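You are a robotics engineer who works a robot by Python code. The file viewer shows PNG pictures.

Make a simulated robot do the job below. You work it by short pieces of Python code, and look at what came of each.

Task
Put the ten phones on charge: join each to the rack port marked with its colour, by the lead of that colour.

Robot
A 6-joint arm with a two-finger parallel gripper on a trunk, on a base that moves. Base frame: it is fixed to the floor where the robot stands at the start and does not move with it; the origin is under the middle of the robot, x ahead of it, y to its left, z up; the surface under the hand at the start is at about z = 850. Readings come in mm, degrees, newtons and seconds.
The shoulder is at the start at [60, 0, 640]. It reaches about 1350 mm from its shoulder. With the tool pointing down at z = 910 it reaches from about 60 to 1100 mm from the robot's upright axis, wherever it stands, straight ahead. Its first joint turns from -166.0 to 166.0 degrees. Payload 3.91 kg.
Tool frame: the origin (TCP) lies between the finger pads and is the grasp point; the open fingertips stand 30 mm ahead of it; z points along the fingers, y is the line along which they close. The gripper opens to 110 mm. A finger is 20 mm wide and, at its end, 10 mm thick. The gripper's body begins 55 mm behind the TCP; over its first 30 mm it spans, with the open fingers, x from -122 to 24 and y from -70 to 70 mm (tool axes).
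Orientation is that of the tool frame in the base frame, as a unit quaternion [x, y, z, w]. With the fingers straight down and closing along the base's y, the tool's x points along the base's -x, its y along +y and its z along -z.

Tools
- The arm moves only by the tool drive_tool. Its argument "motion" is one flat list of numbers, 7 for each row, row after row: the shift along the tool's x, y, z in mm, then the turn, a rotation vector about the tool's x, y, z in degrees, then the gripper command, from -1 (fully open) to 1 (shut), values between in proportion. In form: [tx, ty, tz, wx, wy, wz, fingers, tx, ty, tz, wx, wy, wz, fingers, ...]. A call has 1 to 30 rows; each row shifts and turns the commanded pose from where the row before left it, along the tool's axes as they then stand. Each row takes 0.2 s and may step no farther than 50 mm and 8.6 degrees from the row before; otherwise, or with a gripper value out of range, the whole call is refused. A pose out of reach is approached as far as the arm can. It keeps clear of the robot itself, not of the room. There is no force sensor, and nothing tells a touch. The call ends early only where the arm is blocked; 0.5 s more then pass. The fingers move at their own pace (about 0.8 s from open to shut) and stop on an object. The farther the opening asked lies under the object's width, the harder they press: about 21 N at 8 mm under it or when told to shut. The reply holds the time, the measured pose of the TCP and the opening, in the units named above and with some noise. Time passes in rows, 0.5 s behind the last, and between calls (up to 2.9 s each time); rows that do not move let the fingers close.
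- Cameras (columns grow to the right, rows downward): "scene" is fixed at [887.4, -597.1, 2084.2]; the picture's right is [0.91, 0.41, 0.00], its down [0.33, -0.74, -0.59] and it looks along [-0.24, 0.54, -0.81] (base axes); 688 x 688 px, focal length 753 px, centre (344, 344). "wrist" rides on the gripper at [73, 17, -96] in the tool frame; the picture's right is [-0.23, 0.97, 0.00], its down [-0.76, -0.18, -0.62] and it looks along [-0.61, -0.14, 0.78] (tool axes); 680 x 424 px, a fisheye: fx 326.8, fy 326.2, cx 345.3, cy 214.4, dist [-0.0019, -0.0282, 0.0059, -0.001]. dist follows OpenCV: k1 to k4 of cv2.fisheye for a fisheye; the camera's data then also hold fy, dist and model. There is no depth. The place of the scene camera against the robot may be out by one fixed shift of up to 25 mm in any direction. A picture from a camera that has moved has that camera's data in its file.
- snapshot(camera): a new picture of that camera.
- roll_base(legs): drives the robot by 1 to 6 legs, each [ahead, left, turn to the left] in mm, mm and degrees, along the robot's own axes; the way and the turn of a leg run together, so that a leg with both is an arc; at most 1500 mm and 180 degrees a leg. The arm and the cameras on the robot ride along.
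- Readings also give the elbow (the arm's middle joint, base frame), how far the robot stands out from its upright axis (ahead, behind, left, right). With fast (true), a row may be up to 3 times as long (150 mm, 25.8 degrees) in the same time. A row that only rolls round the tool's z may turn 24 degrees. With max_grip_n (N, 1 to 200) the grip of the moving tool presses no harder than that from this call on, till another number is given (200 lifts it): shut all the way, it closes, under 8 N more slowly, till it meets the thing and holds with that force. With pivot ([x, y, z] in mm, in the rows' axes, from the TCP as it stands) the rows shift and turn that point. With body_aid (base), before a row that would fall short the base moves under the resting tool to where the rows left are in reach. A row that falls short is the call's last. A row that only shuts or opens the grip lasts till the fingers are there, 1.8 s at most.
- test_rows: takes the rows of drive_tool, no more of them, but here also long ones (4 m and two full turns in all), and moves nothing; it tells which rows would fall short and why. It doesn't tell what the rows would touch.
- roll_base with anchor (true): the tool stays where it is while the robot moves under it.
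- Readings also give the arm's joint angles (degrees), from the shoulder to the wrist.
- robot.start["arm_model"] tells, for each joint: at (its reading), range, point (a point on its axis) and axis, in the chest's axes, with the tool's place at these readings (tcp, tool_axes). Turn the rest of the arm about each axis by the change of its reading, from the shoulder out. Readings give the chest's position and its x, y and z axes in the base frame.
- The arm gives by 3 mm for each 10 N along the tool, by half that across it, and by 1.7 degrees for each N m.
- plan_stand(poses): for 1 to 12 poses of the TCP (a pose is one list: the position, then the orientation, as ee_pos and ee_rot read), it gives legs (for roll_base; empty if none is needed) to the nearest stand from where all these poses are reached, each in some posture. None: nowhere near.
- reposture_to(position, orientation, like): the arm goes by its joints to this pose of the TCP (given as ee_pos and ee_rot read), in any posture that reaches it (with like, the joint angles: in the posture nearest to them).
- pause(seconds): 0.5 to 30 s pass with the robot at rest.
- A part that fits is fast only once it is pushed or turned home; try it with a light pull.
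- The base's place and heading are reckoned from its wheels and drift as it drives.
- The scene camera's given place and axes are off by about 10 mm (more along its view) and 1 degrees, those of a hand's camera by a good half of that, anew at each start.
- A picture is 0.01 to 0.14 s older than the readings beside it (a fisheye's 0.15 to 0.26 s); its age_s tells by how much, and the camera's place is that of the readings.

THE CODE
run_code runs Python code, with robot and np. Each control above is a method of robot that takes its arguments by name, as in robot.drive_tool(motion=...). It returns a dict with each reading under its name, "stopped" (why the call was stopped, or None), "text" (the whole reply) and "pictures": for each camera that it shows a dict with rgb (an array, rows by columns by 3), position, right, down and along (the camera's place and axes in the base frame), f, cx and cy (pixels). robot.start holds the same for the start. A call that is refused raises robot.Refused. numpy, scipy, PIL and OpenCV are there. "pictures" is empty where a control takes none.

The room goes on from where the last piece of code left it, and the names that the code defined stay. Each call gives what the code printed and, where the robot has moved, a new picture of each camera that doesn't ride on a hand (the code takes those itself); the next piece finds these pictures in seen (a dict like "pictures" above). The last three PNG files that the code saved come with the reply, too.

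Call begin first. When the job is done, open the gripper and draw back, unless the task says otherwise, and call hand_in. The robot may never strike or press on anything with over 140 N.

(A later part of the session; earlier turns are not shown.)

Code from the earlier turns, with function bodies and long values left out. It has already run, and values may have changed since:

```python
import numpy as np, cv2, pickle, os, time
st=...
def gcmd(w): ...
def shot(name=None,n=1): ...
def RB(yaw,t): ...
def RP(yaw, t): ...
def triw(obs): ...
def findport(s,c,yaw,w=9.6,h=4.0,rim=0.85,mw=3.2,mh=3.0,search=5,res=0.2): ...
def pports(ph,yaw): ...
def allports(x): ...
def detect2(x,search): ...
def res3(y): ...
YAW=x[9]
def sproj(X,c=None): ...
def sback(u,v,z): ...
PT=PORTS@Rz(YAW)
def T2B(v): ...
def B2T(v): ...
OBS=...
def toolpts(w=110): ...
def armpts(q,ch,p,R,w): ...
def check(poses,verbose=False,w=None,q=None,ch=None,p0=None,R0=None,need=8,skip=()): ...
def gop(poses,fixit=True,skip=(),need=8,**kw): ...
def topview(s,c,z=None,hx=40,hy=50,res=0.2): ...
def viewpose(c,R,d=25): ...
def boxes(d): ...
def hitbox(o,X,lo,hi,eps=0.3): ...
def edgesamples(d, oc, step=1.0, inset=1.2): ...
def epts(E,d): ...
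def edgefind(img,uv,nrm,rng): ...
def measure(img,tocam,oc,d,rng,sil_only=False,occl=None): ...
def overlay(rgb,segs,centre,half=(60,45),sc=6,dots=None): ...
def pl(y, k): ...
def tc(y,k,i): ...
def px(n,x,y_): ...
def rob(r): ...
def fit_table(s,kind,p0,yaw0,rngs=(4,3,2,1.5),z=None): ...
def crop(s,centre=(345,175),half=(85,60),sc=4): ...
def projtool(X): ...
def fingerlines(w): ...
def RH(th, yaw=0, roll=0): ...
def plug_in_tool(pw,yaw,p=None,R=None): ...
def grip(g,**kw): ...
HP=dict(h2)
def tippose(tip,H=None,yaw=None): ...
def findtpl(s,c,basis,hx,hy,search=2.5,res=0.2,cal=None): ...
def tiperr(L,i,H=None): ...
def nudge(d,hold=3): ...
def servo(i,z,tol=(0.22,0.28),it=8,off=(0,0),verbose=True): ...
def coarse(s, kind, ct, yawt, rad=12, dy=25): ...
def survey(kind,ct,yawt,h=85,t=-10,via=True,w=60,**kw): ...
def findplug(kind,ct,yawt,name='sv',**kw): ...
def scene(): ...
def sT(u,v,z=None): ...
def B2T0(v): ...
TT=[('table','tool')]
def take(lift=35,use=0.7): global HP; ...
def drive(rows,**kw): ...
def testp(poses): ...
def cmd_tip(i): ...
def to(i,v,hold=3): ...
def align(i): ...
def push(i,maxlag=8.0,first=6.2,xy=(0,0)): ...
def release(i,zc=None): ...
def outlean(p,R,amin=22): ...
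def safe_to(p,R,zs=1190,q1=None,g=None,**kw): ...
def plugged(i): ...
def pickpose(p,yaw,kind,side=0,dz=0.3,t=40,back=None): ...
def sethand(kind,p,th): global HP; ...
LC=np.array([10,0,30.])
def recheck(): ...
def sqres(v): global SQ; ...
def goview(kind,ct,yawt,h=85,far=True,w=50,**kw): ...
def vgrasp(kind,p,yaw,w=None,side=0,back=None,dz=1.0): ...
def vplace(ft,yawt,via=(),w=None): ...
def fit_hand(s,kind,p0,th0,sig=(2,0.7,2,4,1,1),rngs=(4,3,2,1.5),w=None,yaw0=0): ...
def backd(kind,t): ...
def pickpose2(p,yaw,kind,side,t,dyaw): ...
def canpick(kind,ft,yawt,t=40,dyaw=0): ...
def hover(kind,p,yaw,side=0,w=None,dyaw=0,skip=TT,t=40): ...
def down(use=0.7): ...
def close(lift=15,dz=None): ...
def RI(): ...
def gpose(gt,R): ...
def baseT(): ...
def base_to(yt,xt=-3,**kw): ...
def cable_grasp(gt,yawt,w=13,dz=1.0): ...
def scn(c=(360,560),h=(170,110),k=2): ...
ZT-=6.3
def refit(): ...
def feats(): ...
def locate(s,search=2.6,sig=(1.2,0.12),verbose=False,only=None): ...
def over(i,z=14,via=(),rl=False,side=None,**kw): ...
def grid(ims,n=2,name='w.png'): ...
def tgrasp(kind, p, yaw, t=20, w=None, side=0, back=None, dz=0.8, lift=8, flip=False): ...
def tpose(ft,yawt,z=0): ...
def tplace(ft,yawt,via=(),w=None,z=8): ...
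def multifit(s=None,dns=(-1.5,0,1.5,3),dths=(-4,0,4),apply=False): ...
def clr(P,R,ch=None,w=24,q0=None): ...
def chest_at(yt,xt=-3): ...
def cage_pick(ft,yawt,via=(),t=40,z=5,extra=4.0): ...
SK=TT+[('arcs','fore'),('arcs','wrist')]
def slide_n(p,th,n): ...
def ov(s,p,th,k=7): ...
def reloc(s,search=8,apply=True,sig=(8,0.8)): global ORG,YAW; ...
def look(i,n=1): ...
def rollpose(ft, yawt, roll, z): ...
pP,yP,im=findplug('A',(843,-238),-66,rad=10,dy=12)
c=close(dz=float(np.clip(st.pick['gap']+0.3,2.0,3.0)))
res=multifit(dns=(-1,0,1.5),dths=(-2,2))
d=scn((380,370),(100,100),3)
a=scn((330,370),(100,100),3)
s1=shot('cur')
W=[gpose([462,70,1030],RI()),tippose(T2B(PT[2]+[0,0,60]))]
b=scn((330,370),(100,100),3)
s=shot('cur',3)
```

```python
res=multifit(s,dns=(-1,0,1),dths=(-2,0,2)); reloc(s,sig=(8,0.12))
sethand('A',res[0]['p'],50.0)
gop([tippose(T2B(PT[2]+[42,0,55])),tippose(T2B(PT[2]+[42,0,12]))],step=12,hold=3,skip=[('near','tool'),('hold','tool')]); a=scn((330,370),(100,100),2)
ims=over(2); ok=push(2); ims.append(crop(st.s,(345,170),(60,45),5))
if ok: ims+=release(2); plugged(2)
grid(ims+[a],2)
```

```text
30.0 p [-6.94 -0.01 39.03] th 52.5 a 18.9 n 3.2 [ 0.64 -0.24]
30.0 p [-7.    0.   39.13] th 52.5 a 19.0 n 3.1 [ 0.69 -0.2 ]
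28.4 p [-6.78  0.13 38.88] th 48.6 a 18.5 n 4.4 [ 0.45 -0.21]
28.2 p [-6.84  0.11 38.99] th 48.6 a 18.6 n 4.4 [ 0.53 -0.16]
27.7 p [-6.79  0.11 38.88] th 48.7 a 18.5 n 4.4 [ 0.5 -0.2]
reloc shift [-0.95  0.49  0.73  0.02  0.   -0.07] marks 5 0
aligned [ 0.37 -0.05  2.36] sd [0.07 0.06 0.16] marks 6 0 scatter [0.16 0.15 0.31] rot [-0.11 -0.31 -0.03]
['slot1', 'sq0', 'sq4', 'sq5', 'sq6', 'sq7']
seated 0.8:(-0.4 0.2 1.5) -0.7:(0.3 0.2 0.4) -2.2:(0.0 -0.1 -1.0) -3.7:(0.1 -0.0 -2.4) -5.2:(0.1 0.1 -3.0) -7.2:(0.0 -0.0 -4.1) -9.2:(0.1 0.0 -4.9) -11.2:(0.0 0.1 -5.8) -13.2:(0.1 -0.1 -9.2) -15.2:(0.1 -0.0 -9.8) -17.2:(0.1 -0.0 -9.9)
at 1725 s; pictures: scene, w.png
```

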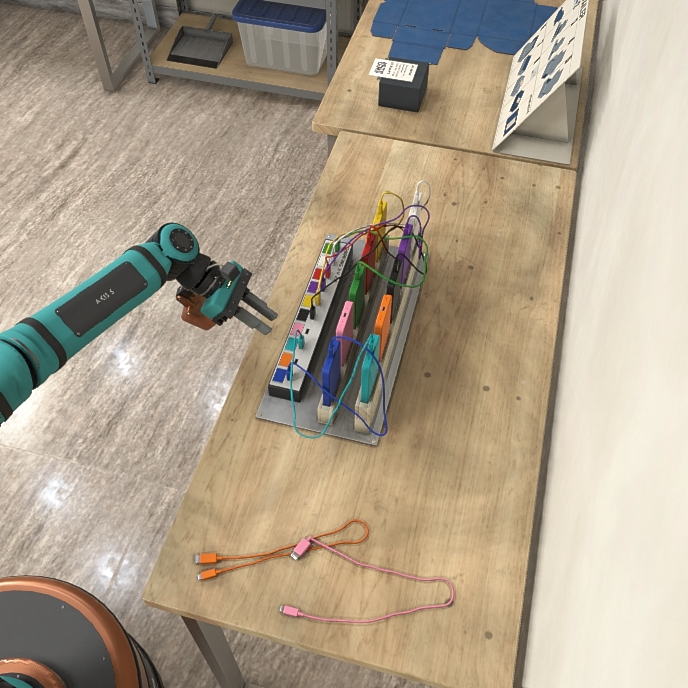

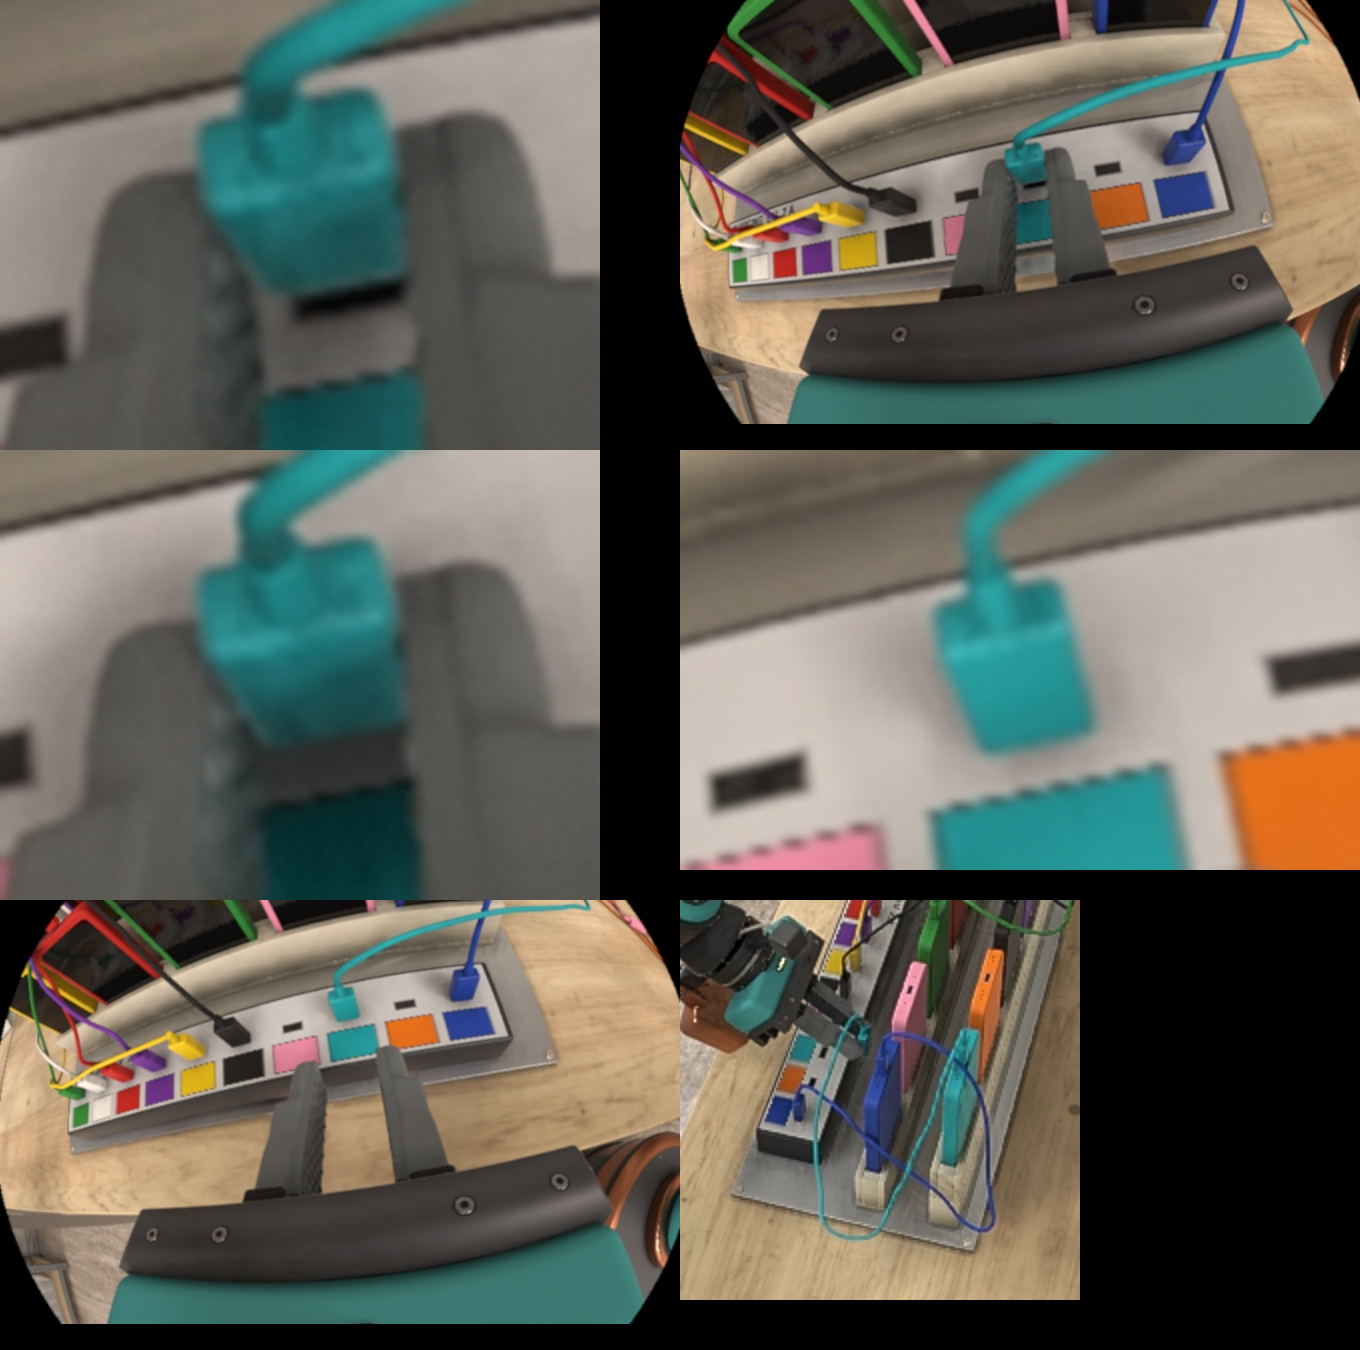

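```python
gop([(T2B([400,0,1100]),RB(YAW,40)),(T2B([450,-220,1150]),RB(YAW-30,15))],g=gcmd(50))
gop([(T2B([560,-300,1050]),RP(YAW+90,0)),(T2B([572,-305,ZT+90]),RP(YAW+65,0))],hold=3,skip=TT); print(st.r['joint angles'])
s=shot('sv',3)
sc_,p0,y0=coarse(s,'A',(569,-309),-112,rad=10,dy=20); pP,yP,im=fit_table(s,'A',p0,y0,z=ZT+3); print(B2T(pP),yP-YAW)
grid([im,s['rgb'],topview(s,(570,-320),hx=70,hy=80,res=0.25)],2)
```

```text
[-45.5, 3.1, 0.0, 100.3, -0.4, 76.3, -29.5]
[ 562.68 -319.2   857.45] -113.88672026862415
at 1732 s; pictures: scene, w.png
```

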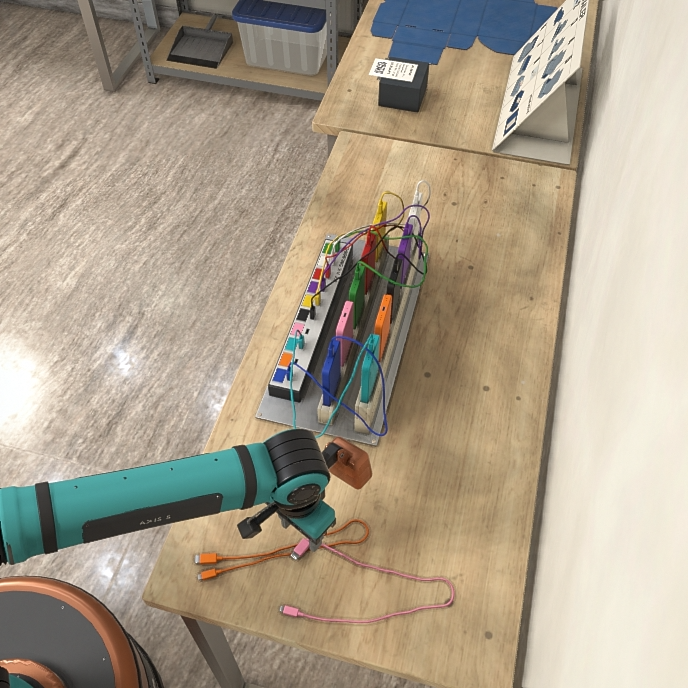

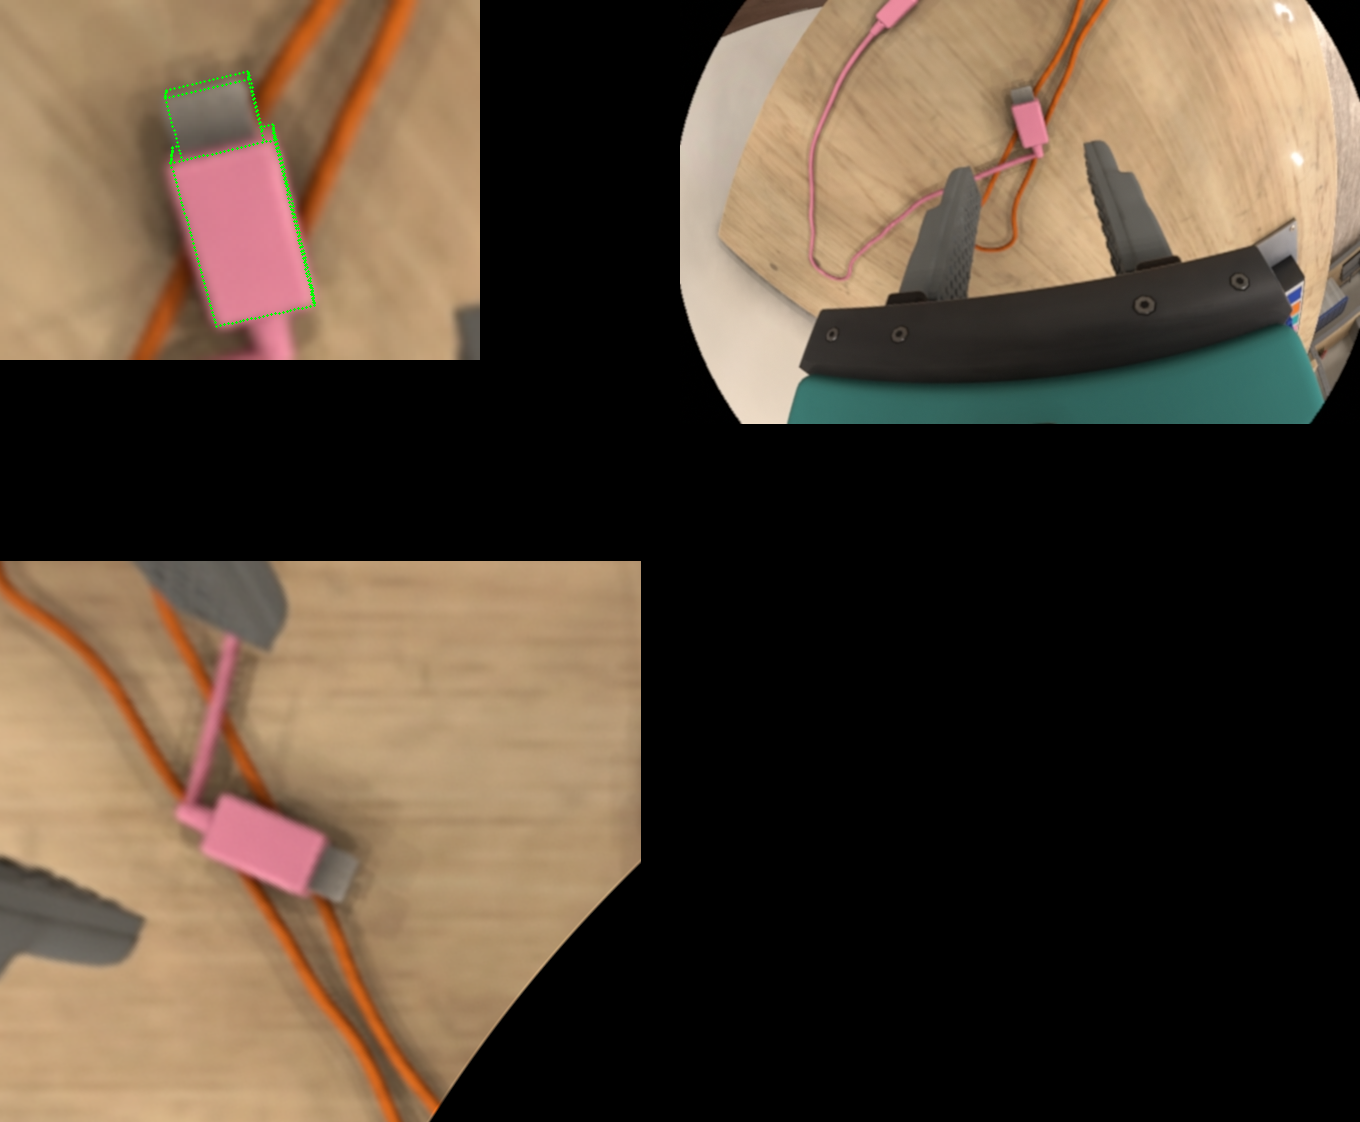

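```python
ims=tgrasp('A',pP,yP,t=0,w=22,back=9,dz=4.6,lift=10,flip=True)
st.tg['P']=st.tg['P']-[0,0,2.6]
pP,yP,im=tplace((548,-368),186,via=[tpose((552,-345),215,14)],z=8)
grid(ims+[im,st.shots['sv']['rgb']],2)
```

```text
opening 15.1
plug A front T [ 552.22 -369.78  854.45] yawT 186.7 coarse [ 552.34 -369.56  856.27] 186 118
at 1743 s; pictures: scene, w.png
```

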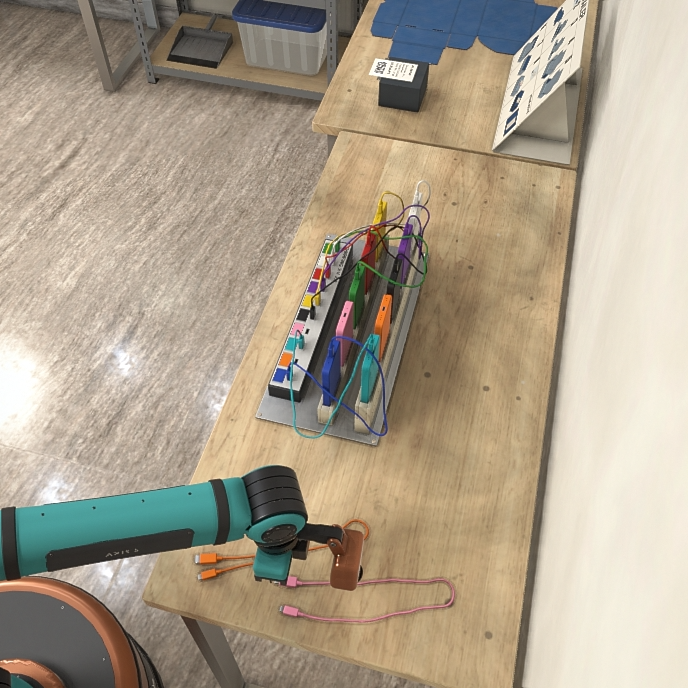

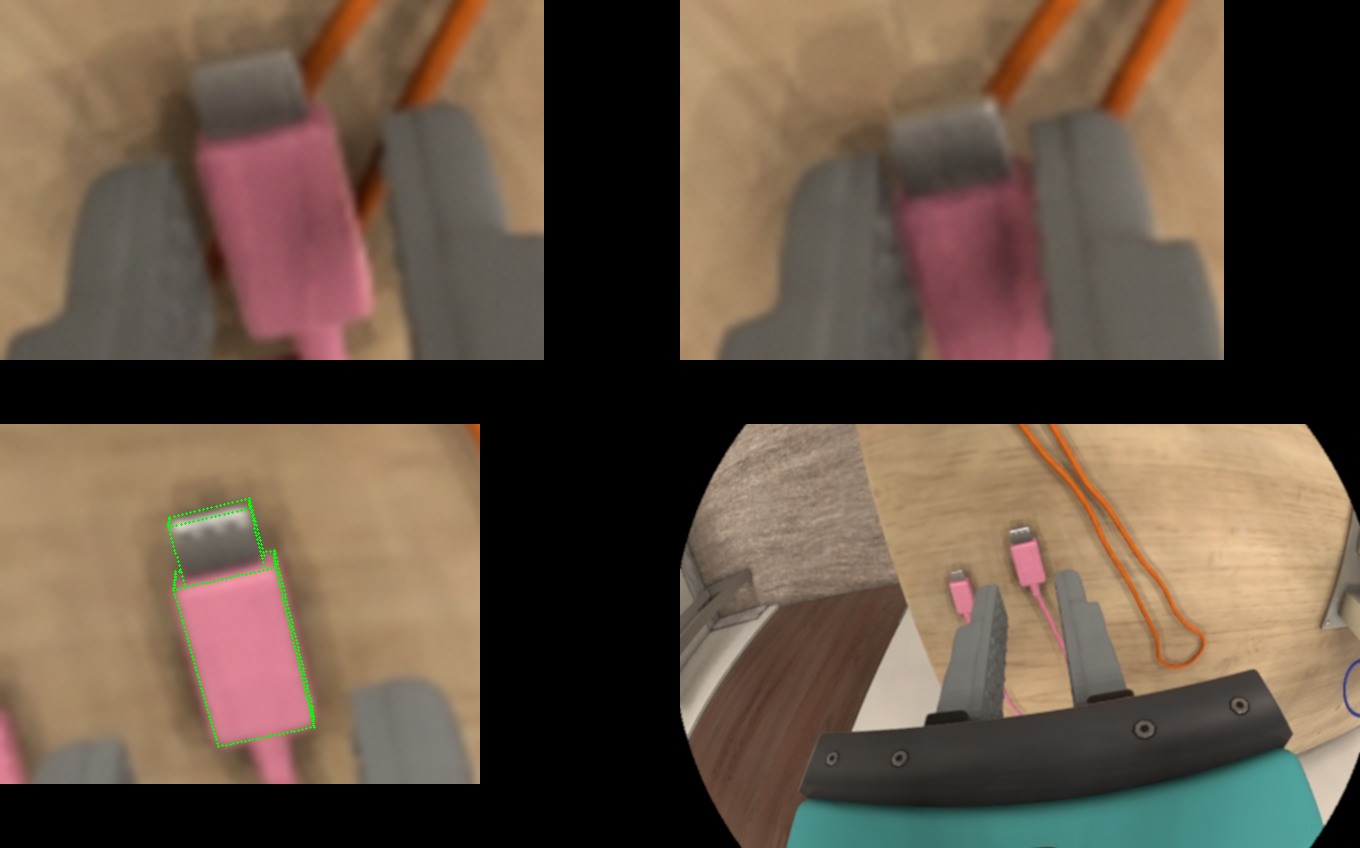

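```python
g0=T2B([450,-370,ZT+110])
gop([(g0,RP(YAW+10,0)),(g0,RP(YAW+100,0)),(T2B([422,-382,ZT+85]),RP(YAW+185,0))],g=gcmd(70),hold=3,skip=TT,astep=8); print(st.r['joint angles'])
pC,yC,im1=findplug('C',(435,-391),205,rad=10,dy=16)
pA,yA,im2=findplug('A',(425,-366),195,rad=10,dy=16)
s=st.shots['sv']
grid([im1,im2,s['rgb'],topview(s,(440,-378),hx=50,hy=60,res=0.22)],2)
```

```text
[-48.5, -12.4, 0.0, 116.4, -0.2, 76.1, -146.4]
plug C front T [ 423.37 -397.57  853.95] yawT 210.6 coarse [ 423.28 -397.65  855.52] 213 86
plug A front T [ 410.59 -370.99  854.45] yawT 197.3 coarse [ 410.14 -371.54  856.27] 199 90
at 1749 s; pictures: scene, w.png
```

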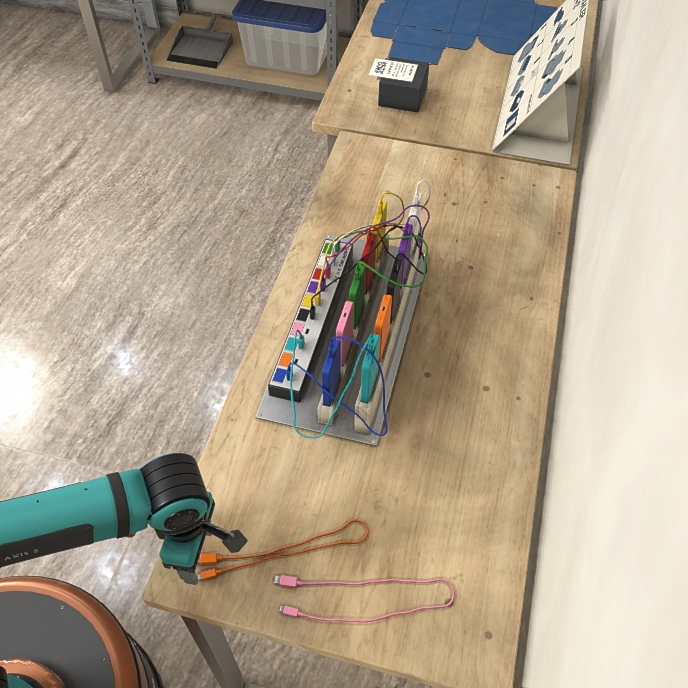

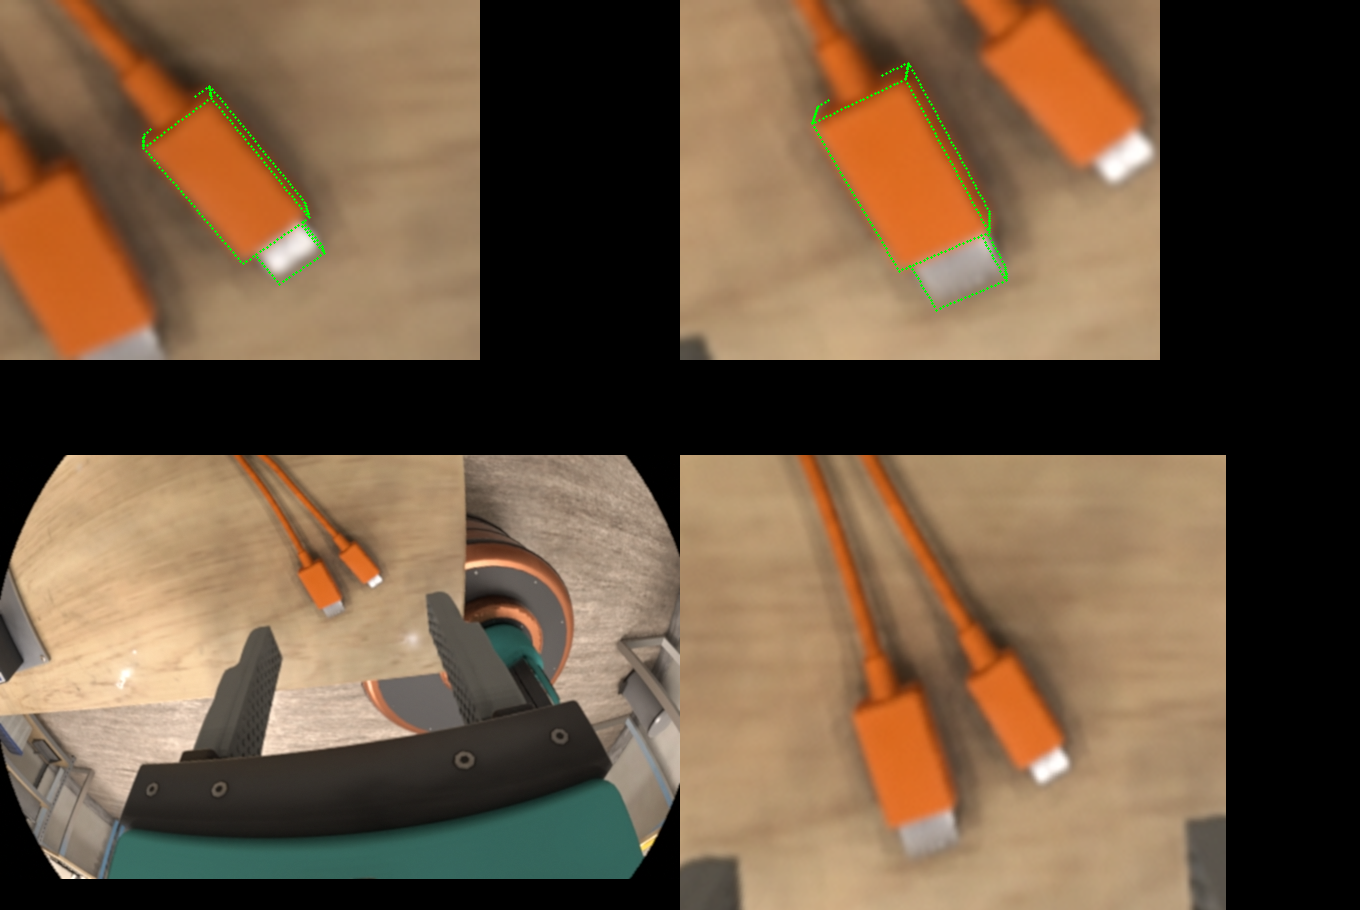

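```python
ims=tgrasp('A',pA,yA,t=22,w=20,back=3,dz=0.5,lift=10)
W=[tpose((440,-310),170,30),tpose((510,-235),135,45),tpose((610,-195),95,45),tpose((730,-175),55,35)]
print(testp(W+[tpose((835,-170),20,8)]))
pP,yP,im=tplace((835,-170),20,via=W,z=8)
grid(ims+[im,scn((350,530),(170,110),2)],2)
```

```text
opening 15.2
every row is in reach
plug A front T [ 836.54 -172.94  854.45] yawT -0.5 coarse [ 837.69 -172.79  856.27] 0 70
at 1770 s; pictures: scene, w.png
```

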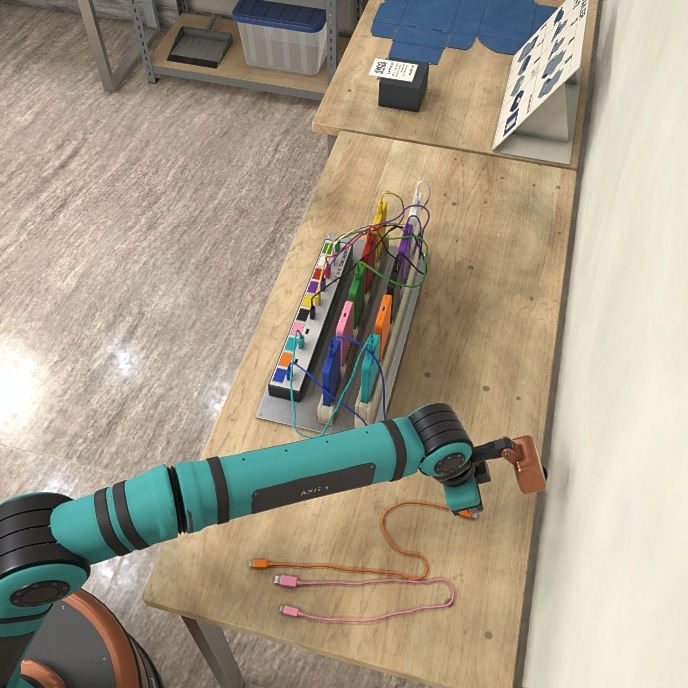

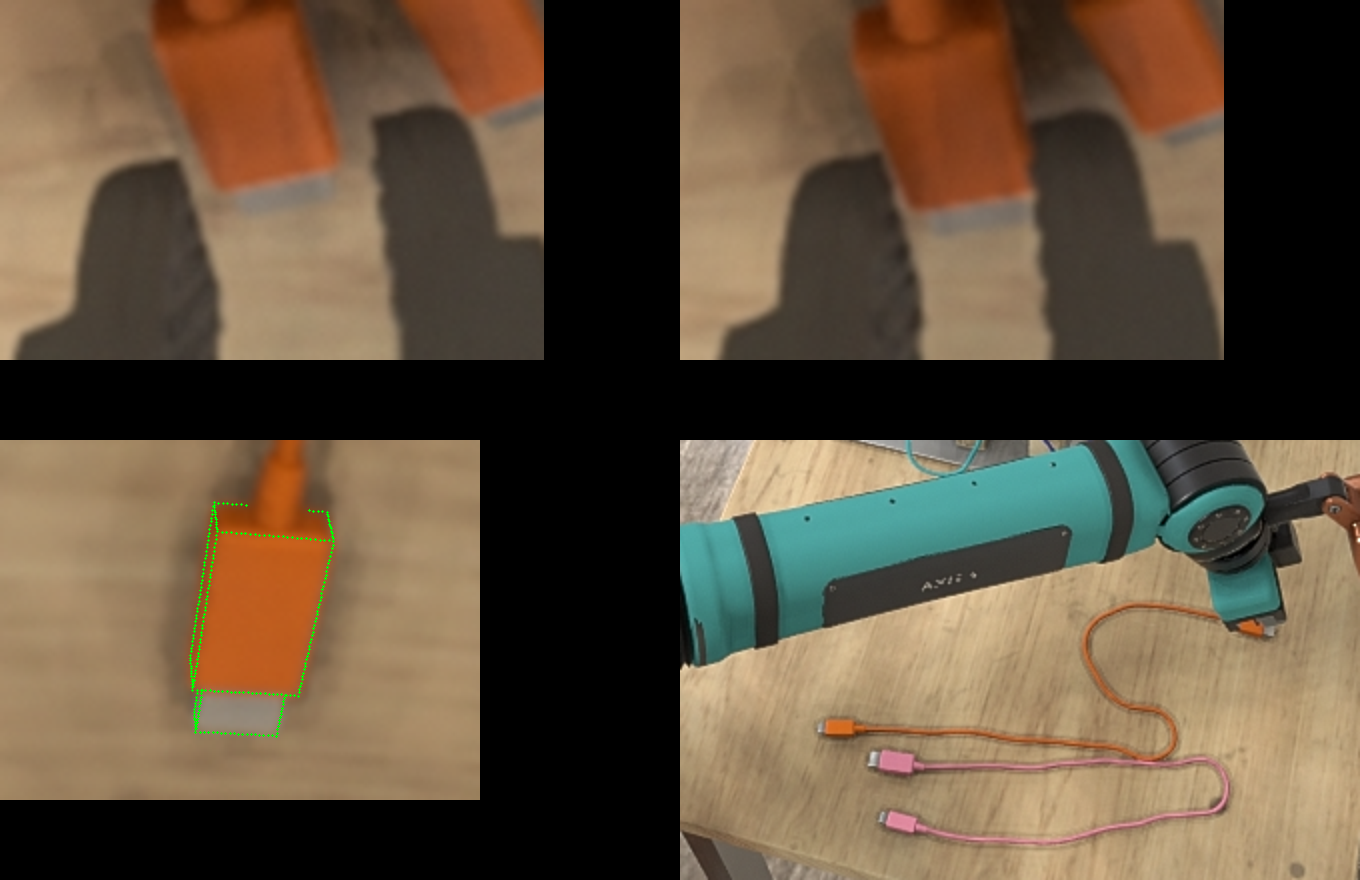

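```python
c=sT(258,564); print(c)
gop([(T2B([740,-220,1020]),RP(YAW+30,10)),(T2B([600,-300,1020]),RP(YAW+110,0)),(T2B([c[0]-8,c[1],ZT+85]),RP(YAW+180,0))],g=gcmd(50),hold=3,skip=TT,astep=8); print(st.r['joint angles'])
pC,yC,im1=findplug('C',c[:2],193,rad=10,dy=16)
for dy in(0,-12,-22):
    P,R=pickpose2(pC,yC,'C',0,40,dy); print(dy,clr(P,R)[:2],testp([(P+[0,0,30],RP(yC+dy,35)),(P,R)])[:60])
grid([im1,st.shots['sv']['rgb']],2)
```

```text
[ 508.14 -353.81  854.8 ]
[-45.4, -4.8, 0.0, 109.2, -0.1, 75.4, -144.9]
plug C front T [ 500.04 -355.49  853.95] yawT 193.5 coarse [ 499.62 -355.37  855.52] 193 88
0 (array([ -40.47,   12.04,  101.32,   11.12,  105.17, -163.99]), (('table', np.str_('cam')), 33.3)) would fall short: row 2 (row 2: the arm would meet the robot
-12 (array([ -38.11,   11.02,  102.66,   17.08,  102.7 , -155.23]), (('table', np.str_('cam')), 33.3)) every row is in reach
-22 (array([ -36.26,    9.85,  104.18,   21.75,   99.89, -148.18]), (('table', np.str_('cam')), 33.3)) every row is in reach
at 1775 s; pictures: scene, w.png
```

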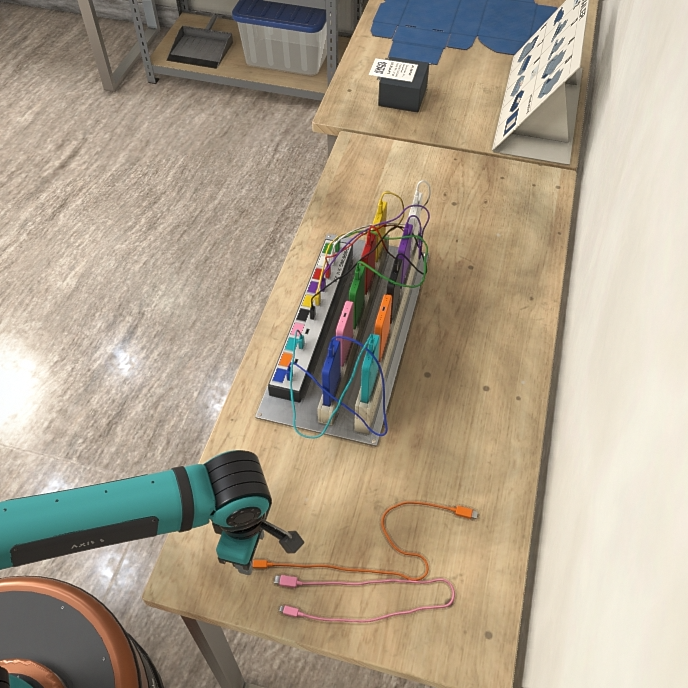

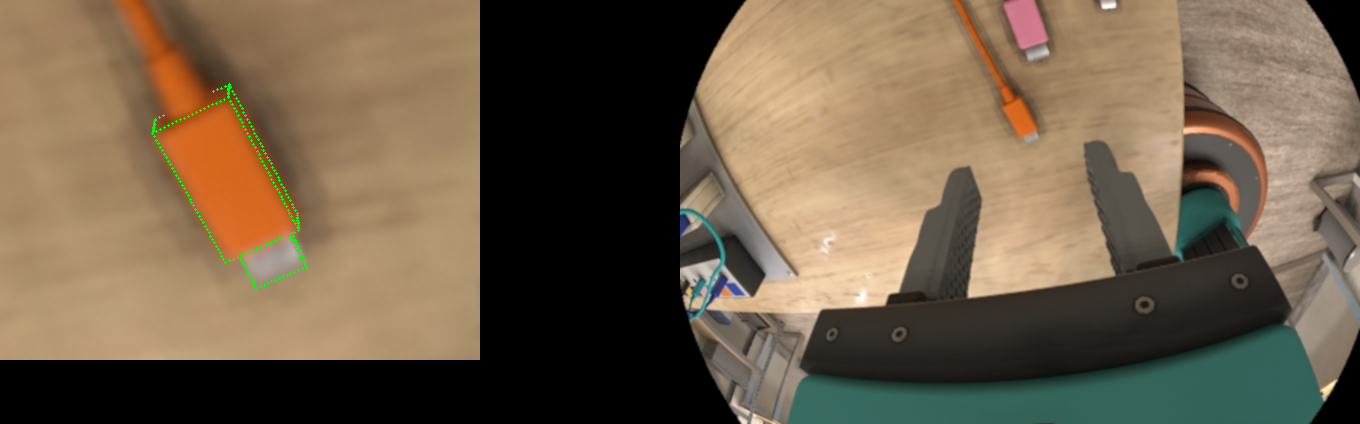

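```python
ims=tgrasp('C',pC,yC,t=12,w=19,back=6.2,dz=0.3,lift=4)
ims.append(cage_pick((503,-335),168,z=3,extra=3.2))
grid(ims+[crop(st.shots['pre'],(345,165),(45,36),5)],2)
```

```text
opening 11.5
caged: gap -0.6 [-0.2  -1.76  1.57 -0.71 -2.35 -0.04] a 15.6 opening 14.6
at 1786 s; pictures: scene, w.png
```

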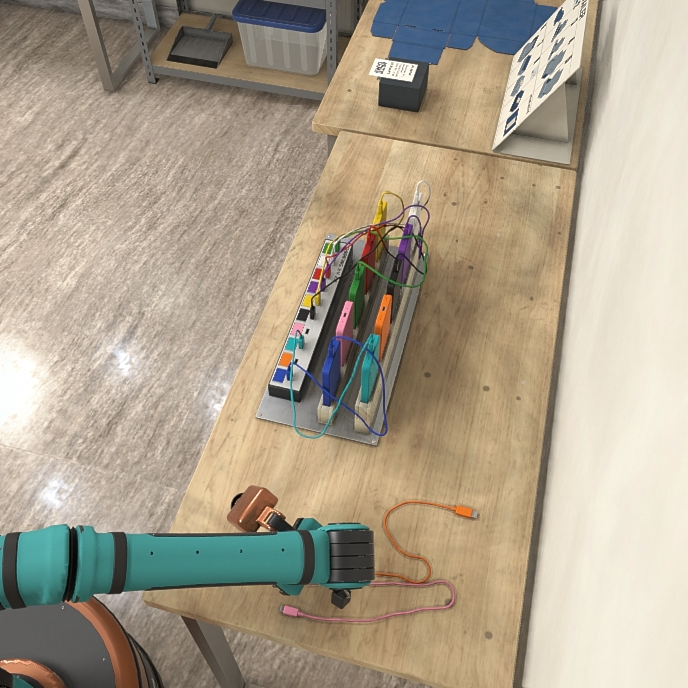

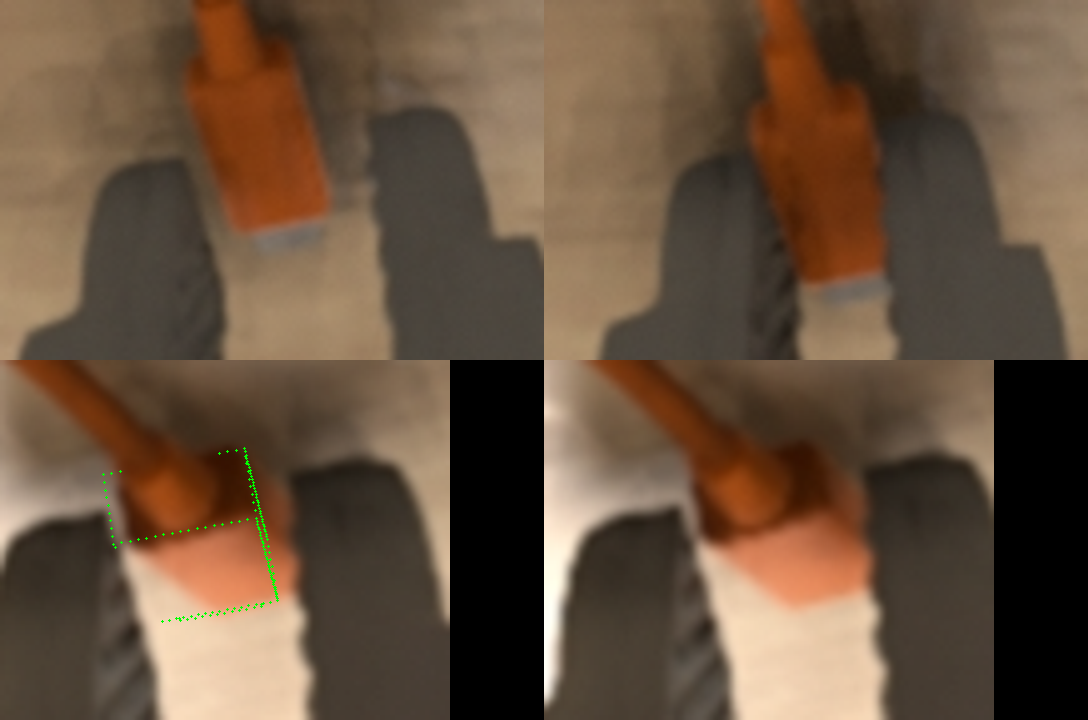

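```python
s=st.shots['pre']; p0=plug_in_tool(T2B([503,-335,ZT+3.15]),YAW+168)
h0=fit_hand(s,'C',p0+2.5*RH(50)[:,1],50,sig=(1.5,2,2.5,2,6,2),w=st.r['opening'],rngs=(5,4,3,2,1.5),yaw0=14)
gap=-((h0['p']-LC)@h0['R'][:,2])+3.15; print(gap,h0['y'],(h0['p']-LC)@h0['R'][:,0])
st.pick['h0']=h0; st.pick['dyaw']=14
c=close(dz=float(np.clip(gap+0.3,1.0,2.2))); res=multifit(dns=(-1,0,1.5),dths=(-2,2))
grid([h0['im'],c,res[0]['im'],crop(st.shots['cur'],(345,165),(45,36),5)],2)
```

```text
-0.22123205980368787 [ 0.53  1.69  1.12 -1.04  0.8   0.39] 16.80270805779918
opening 11.5 11.5 a 16.8 in hand [ 0.72 -0.06  1.61 -1.02  0.06 -0.06]
18.6 p [-6.64 -0.11 37.44] th 49.1 a 17.4 n 5.3 [-0.03  0.06]
18.1 p [-6.59 -0.1  37.34] th 49.2 a 17.4 n 5.3 [-0.03 -0.01]
17.9 p [-6.65 -0.11 37.48] th 49.3 a 17.5 n 5.2 [-0.03  0.03]
17.7 p [-6.72 -0.1  37.61] th 49.0 a 17.6 n 5.2 [-0.03 -0.01]
10.3 p [-6.63  0.01 37.35] th 46.8 a 17.2 n 6.0 [-0.09  0.03]
at 1789 s; pictures: scene, w.png
```

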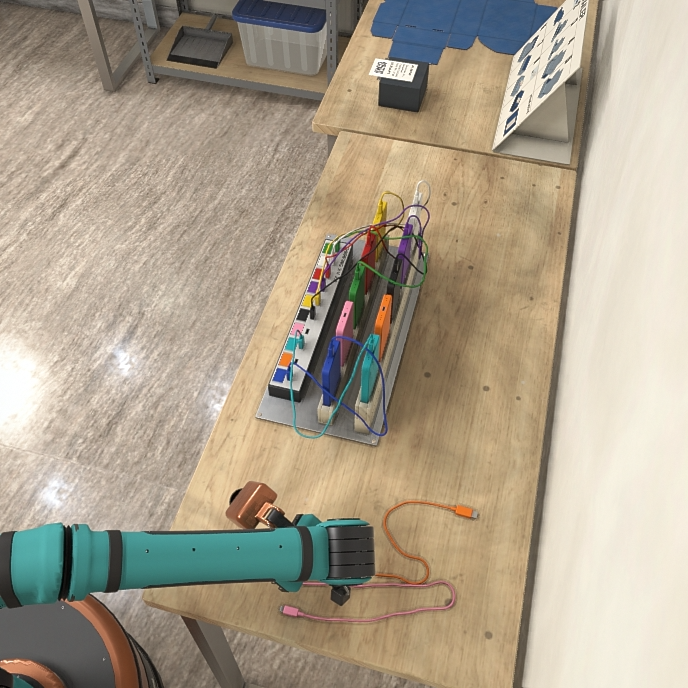

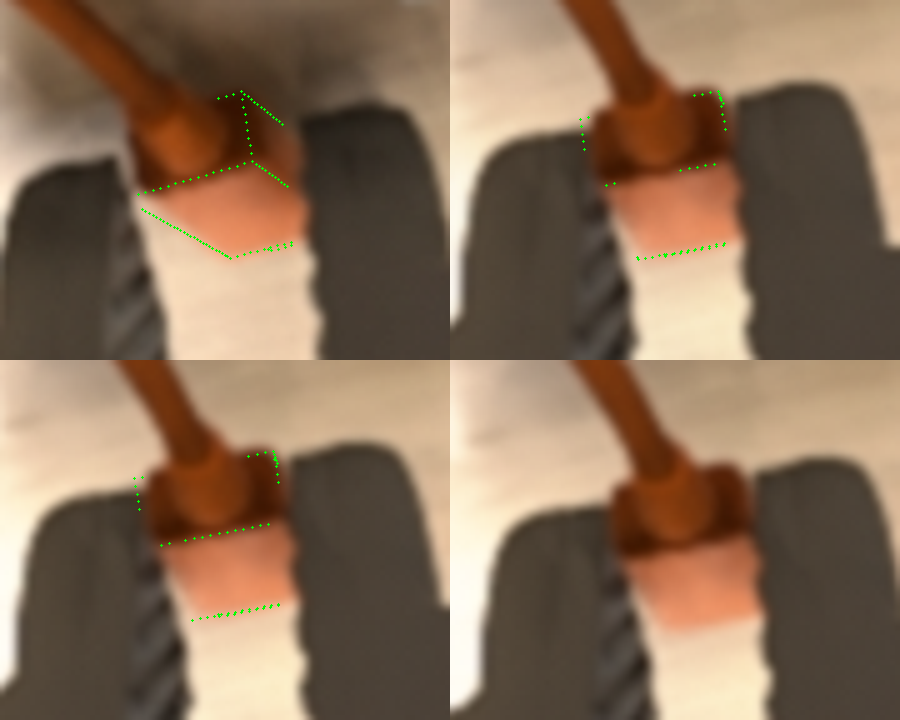

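```python
L0=st.p+st.R@LC; R=RP(YAW+179,40); L1=L0+[0,0,-14.2]
W=[(L0-R@LC,R),(L1-R@LC,R)]; print(testp(W)[:80]); gop(W,skip=TT,step=6,hold=3)
grip(gcmd(15.2)); drive([[0,0,0,0,0,0,st.g]]*2)
s=shot('pre',3); p0=LC+19*RH(50)[:,0]+2.9*RH(50)[:,2]
for y0 in(0,6,12):
    h0=fit_hand(s,'C',p0+y0*0.2*RH(50)[:,1],50,sig=(4,2,0.5,1.0,6,2),w=st.r['opening'],rngs=(5,4,3,2,1.5),yaw0=y0)
    print(h0['y'],'a %.1f n %.1f'%((h0['p']-LC)@h0['R'][:,0],(h0['p']-LC)@h0['R'][:,2])); ims=[h0['im']] if y0==0 else ims+[h0['im']]
grid(ims+[crop(s,(345,165),(45,36),5)],2)
```

```text
every row is in reach
[-0.3   2.12 -0.21 -0.63  2.84  0.02] a 18.8 n 2.9
[-0.36  0.99 -0.18 -0.62 -2.88  0.24] a 18.7 n 2.9
[-0.4  -0.13 -0.16 -0.62 -8.65  0.23] a 18.7 n 2.9
at 1793 s; pictures: scene, w.png
```

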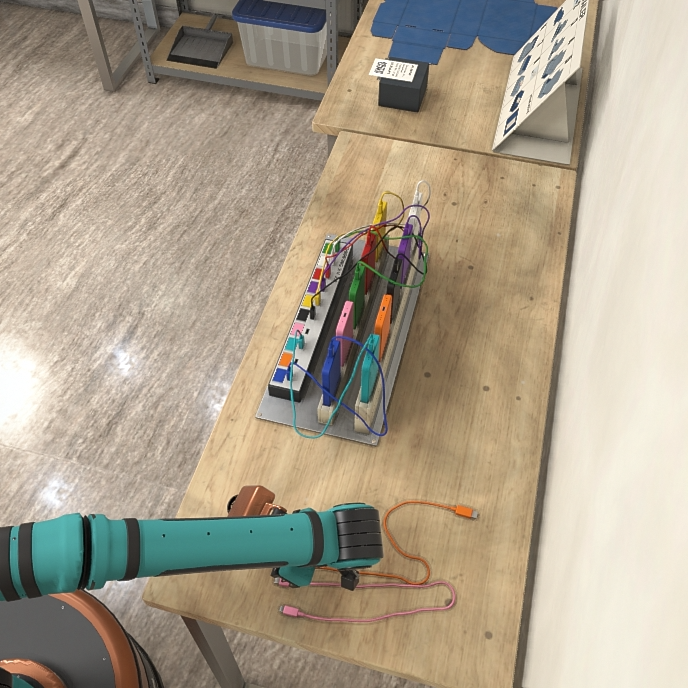

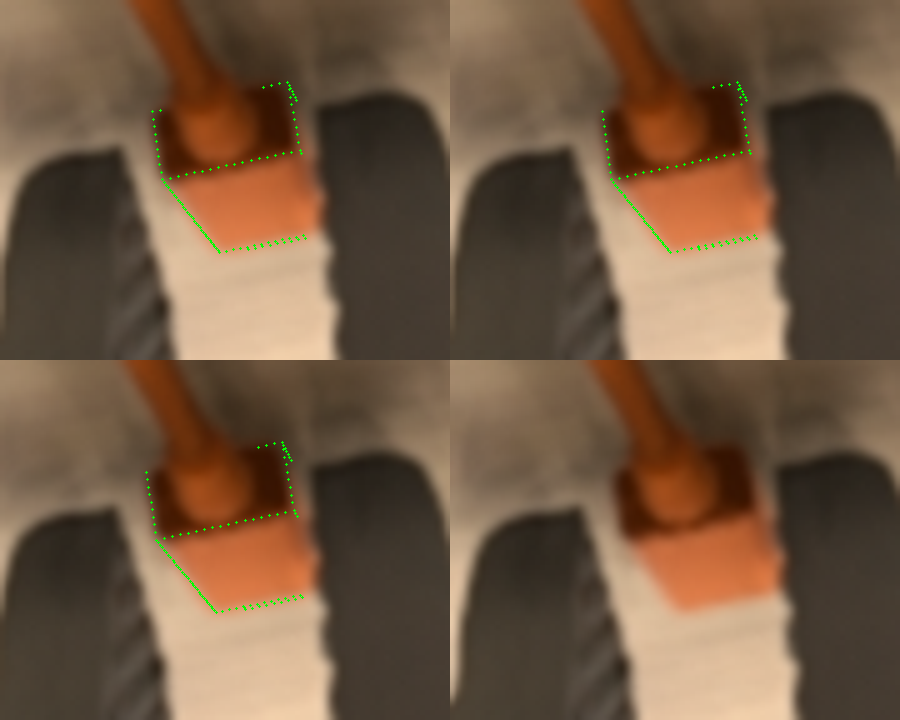

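```python
grip(gcmd(22)); c=B2T(st.p+st.R@LC)
gop([(st.p+[0,0,25],st.R),(T2B([c[0]-14,c[1],ZT+85]),RP(YAW+180,0))],hold=3,skip=TT,step=15)
pC,yC,im1=findplug('C',(c[0]-7,c[1]),182,rad=8,dy=12)
dy=min(0,180-(yC-YAW)); print(dy)
a=hover('C',pC,yC,dyaw=dy); b=down(); c=close(dz=float(np.clip(st.pick['gap']+0.3,2.0,3.0))); res=multifit(dns=(-1,0,1.5),dths=(-2,2))
grid([im1,a,b,c,res[0]['im']],3)
```

```text
plug C front T [ 496.96 -338.63  853.95] yawT 179.9 coarse [ 496.41 -338.81  855.52] 182 86
0
hover: plug seen off by [0.08 0.5  0.1 ] yaw 0.3 read [ 1.38  1.77 -1.11] [-39.0, 10.6, 0.0, 101.6, 18.7, 103.4, -152.9]
before closing: gap 2.8 [ 0.21  0.46 -0.9  -0.94  0.18 -3.86]
opening 11.3 11.3 a 16.0 in hand [ 0.03 -0.14  0.12 -1.78 -0.01  0.07]
23.4 p [-4.53 -0.2  37.69] th 48.4 a 16.0 n 3.9 [-0.01  0.1 ]
22.4 p [-4.48 -0.18 37.58] th 48.3 a 15.9 n 4.0 [-0.02  0.12]
21.6 p [-4.53 -0.17 37.71] th 48.1 a 16.0 n 4.0 [-0.03  0.1 ]
15.3 p [-4.41 -0.13 37.47] th 46.5 a 15.6 n 4.5 [-0.07 -0.  ]
11.7 p [-5.4  -0.13 36.46] th 51.6 a 16.1 n 4.5 [-0.04  0.12]
at 1804 s; pictures: scene, w.png
```

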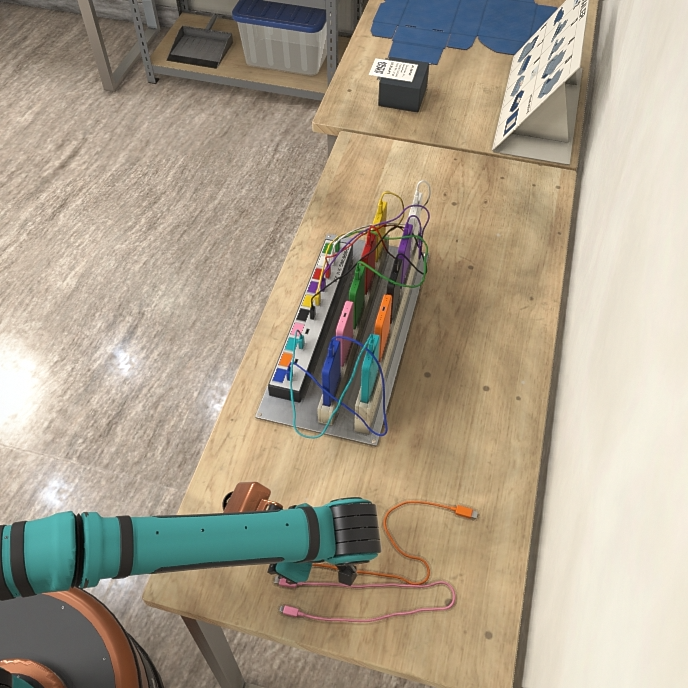

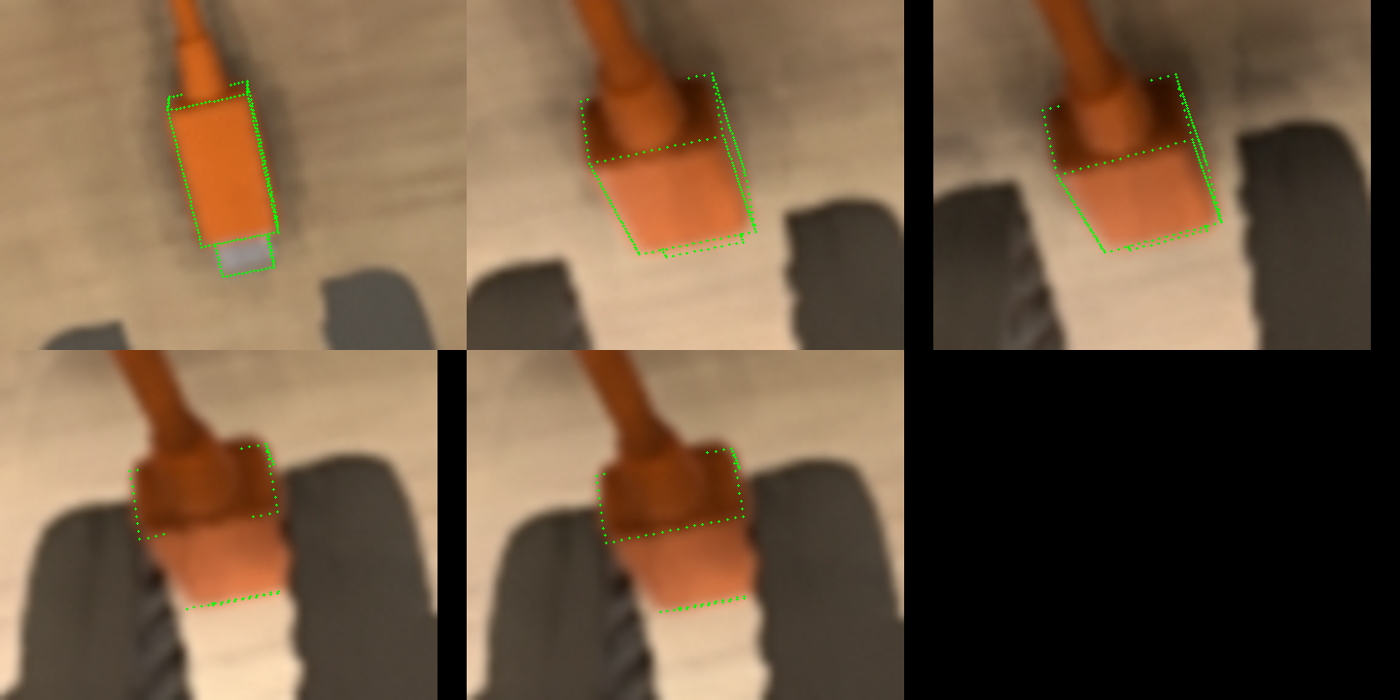

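```python
sethand('C',[-4.55,0,37.7],50.2)
OBS['arcs3']=([530,-70,1000],[660,0,1110])
W=[gpose([540,-325,950],RP(YAW+180,22)),gpose([630,-260,1060],RB(YAW-3,12)),gpose([710,-150,1160],RB(YAW,38)),gpose([705,0,1185],RI()),gpose([670,70,1160],RI()),gpose([635,70,1115],RI())]
print(testp(W)); gop(W,skip=SK,step=22,hold=3); print(st.r['joint angles'])
s=shot('cur',3); res=multifit(s,dns=(-1,0,1),dths=(-2,0,2))
grid([scn((400,440),(130,150),2),s['rgb'],res[0]['im'],ov(s,HP['p'],50.2)],2)
```

```text
every row is in reach
[-72.0, 25.2, 0.0, 57.9, -44.9, 73.7, -114.1]
22.4 p [-4.63 -0.17 37.85] th 48.7 a 16.2 n 3.7 [-0.01 -0.04]
22.1 p [-4.59 -0.15 37.75] th 48.7 a 16.1 n 3.8 [-0.04 -0.06]
21.9 p [-4.55 -0.16 37.68] th 49.0 a 16.0 n 3.8 [-0.05 -0.05]
21.7 p [-4.62 -0.18 37.78] th 48.9 a 16.1 n 3.7 [-0.03 -0.08]
21.0 p [-4.58 -0.18 37.75] th 49.0 a 16.1 n 3.7 [ 0.01 -0.06]
at 1812 s; pictures: scene, w.png
```

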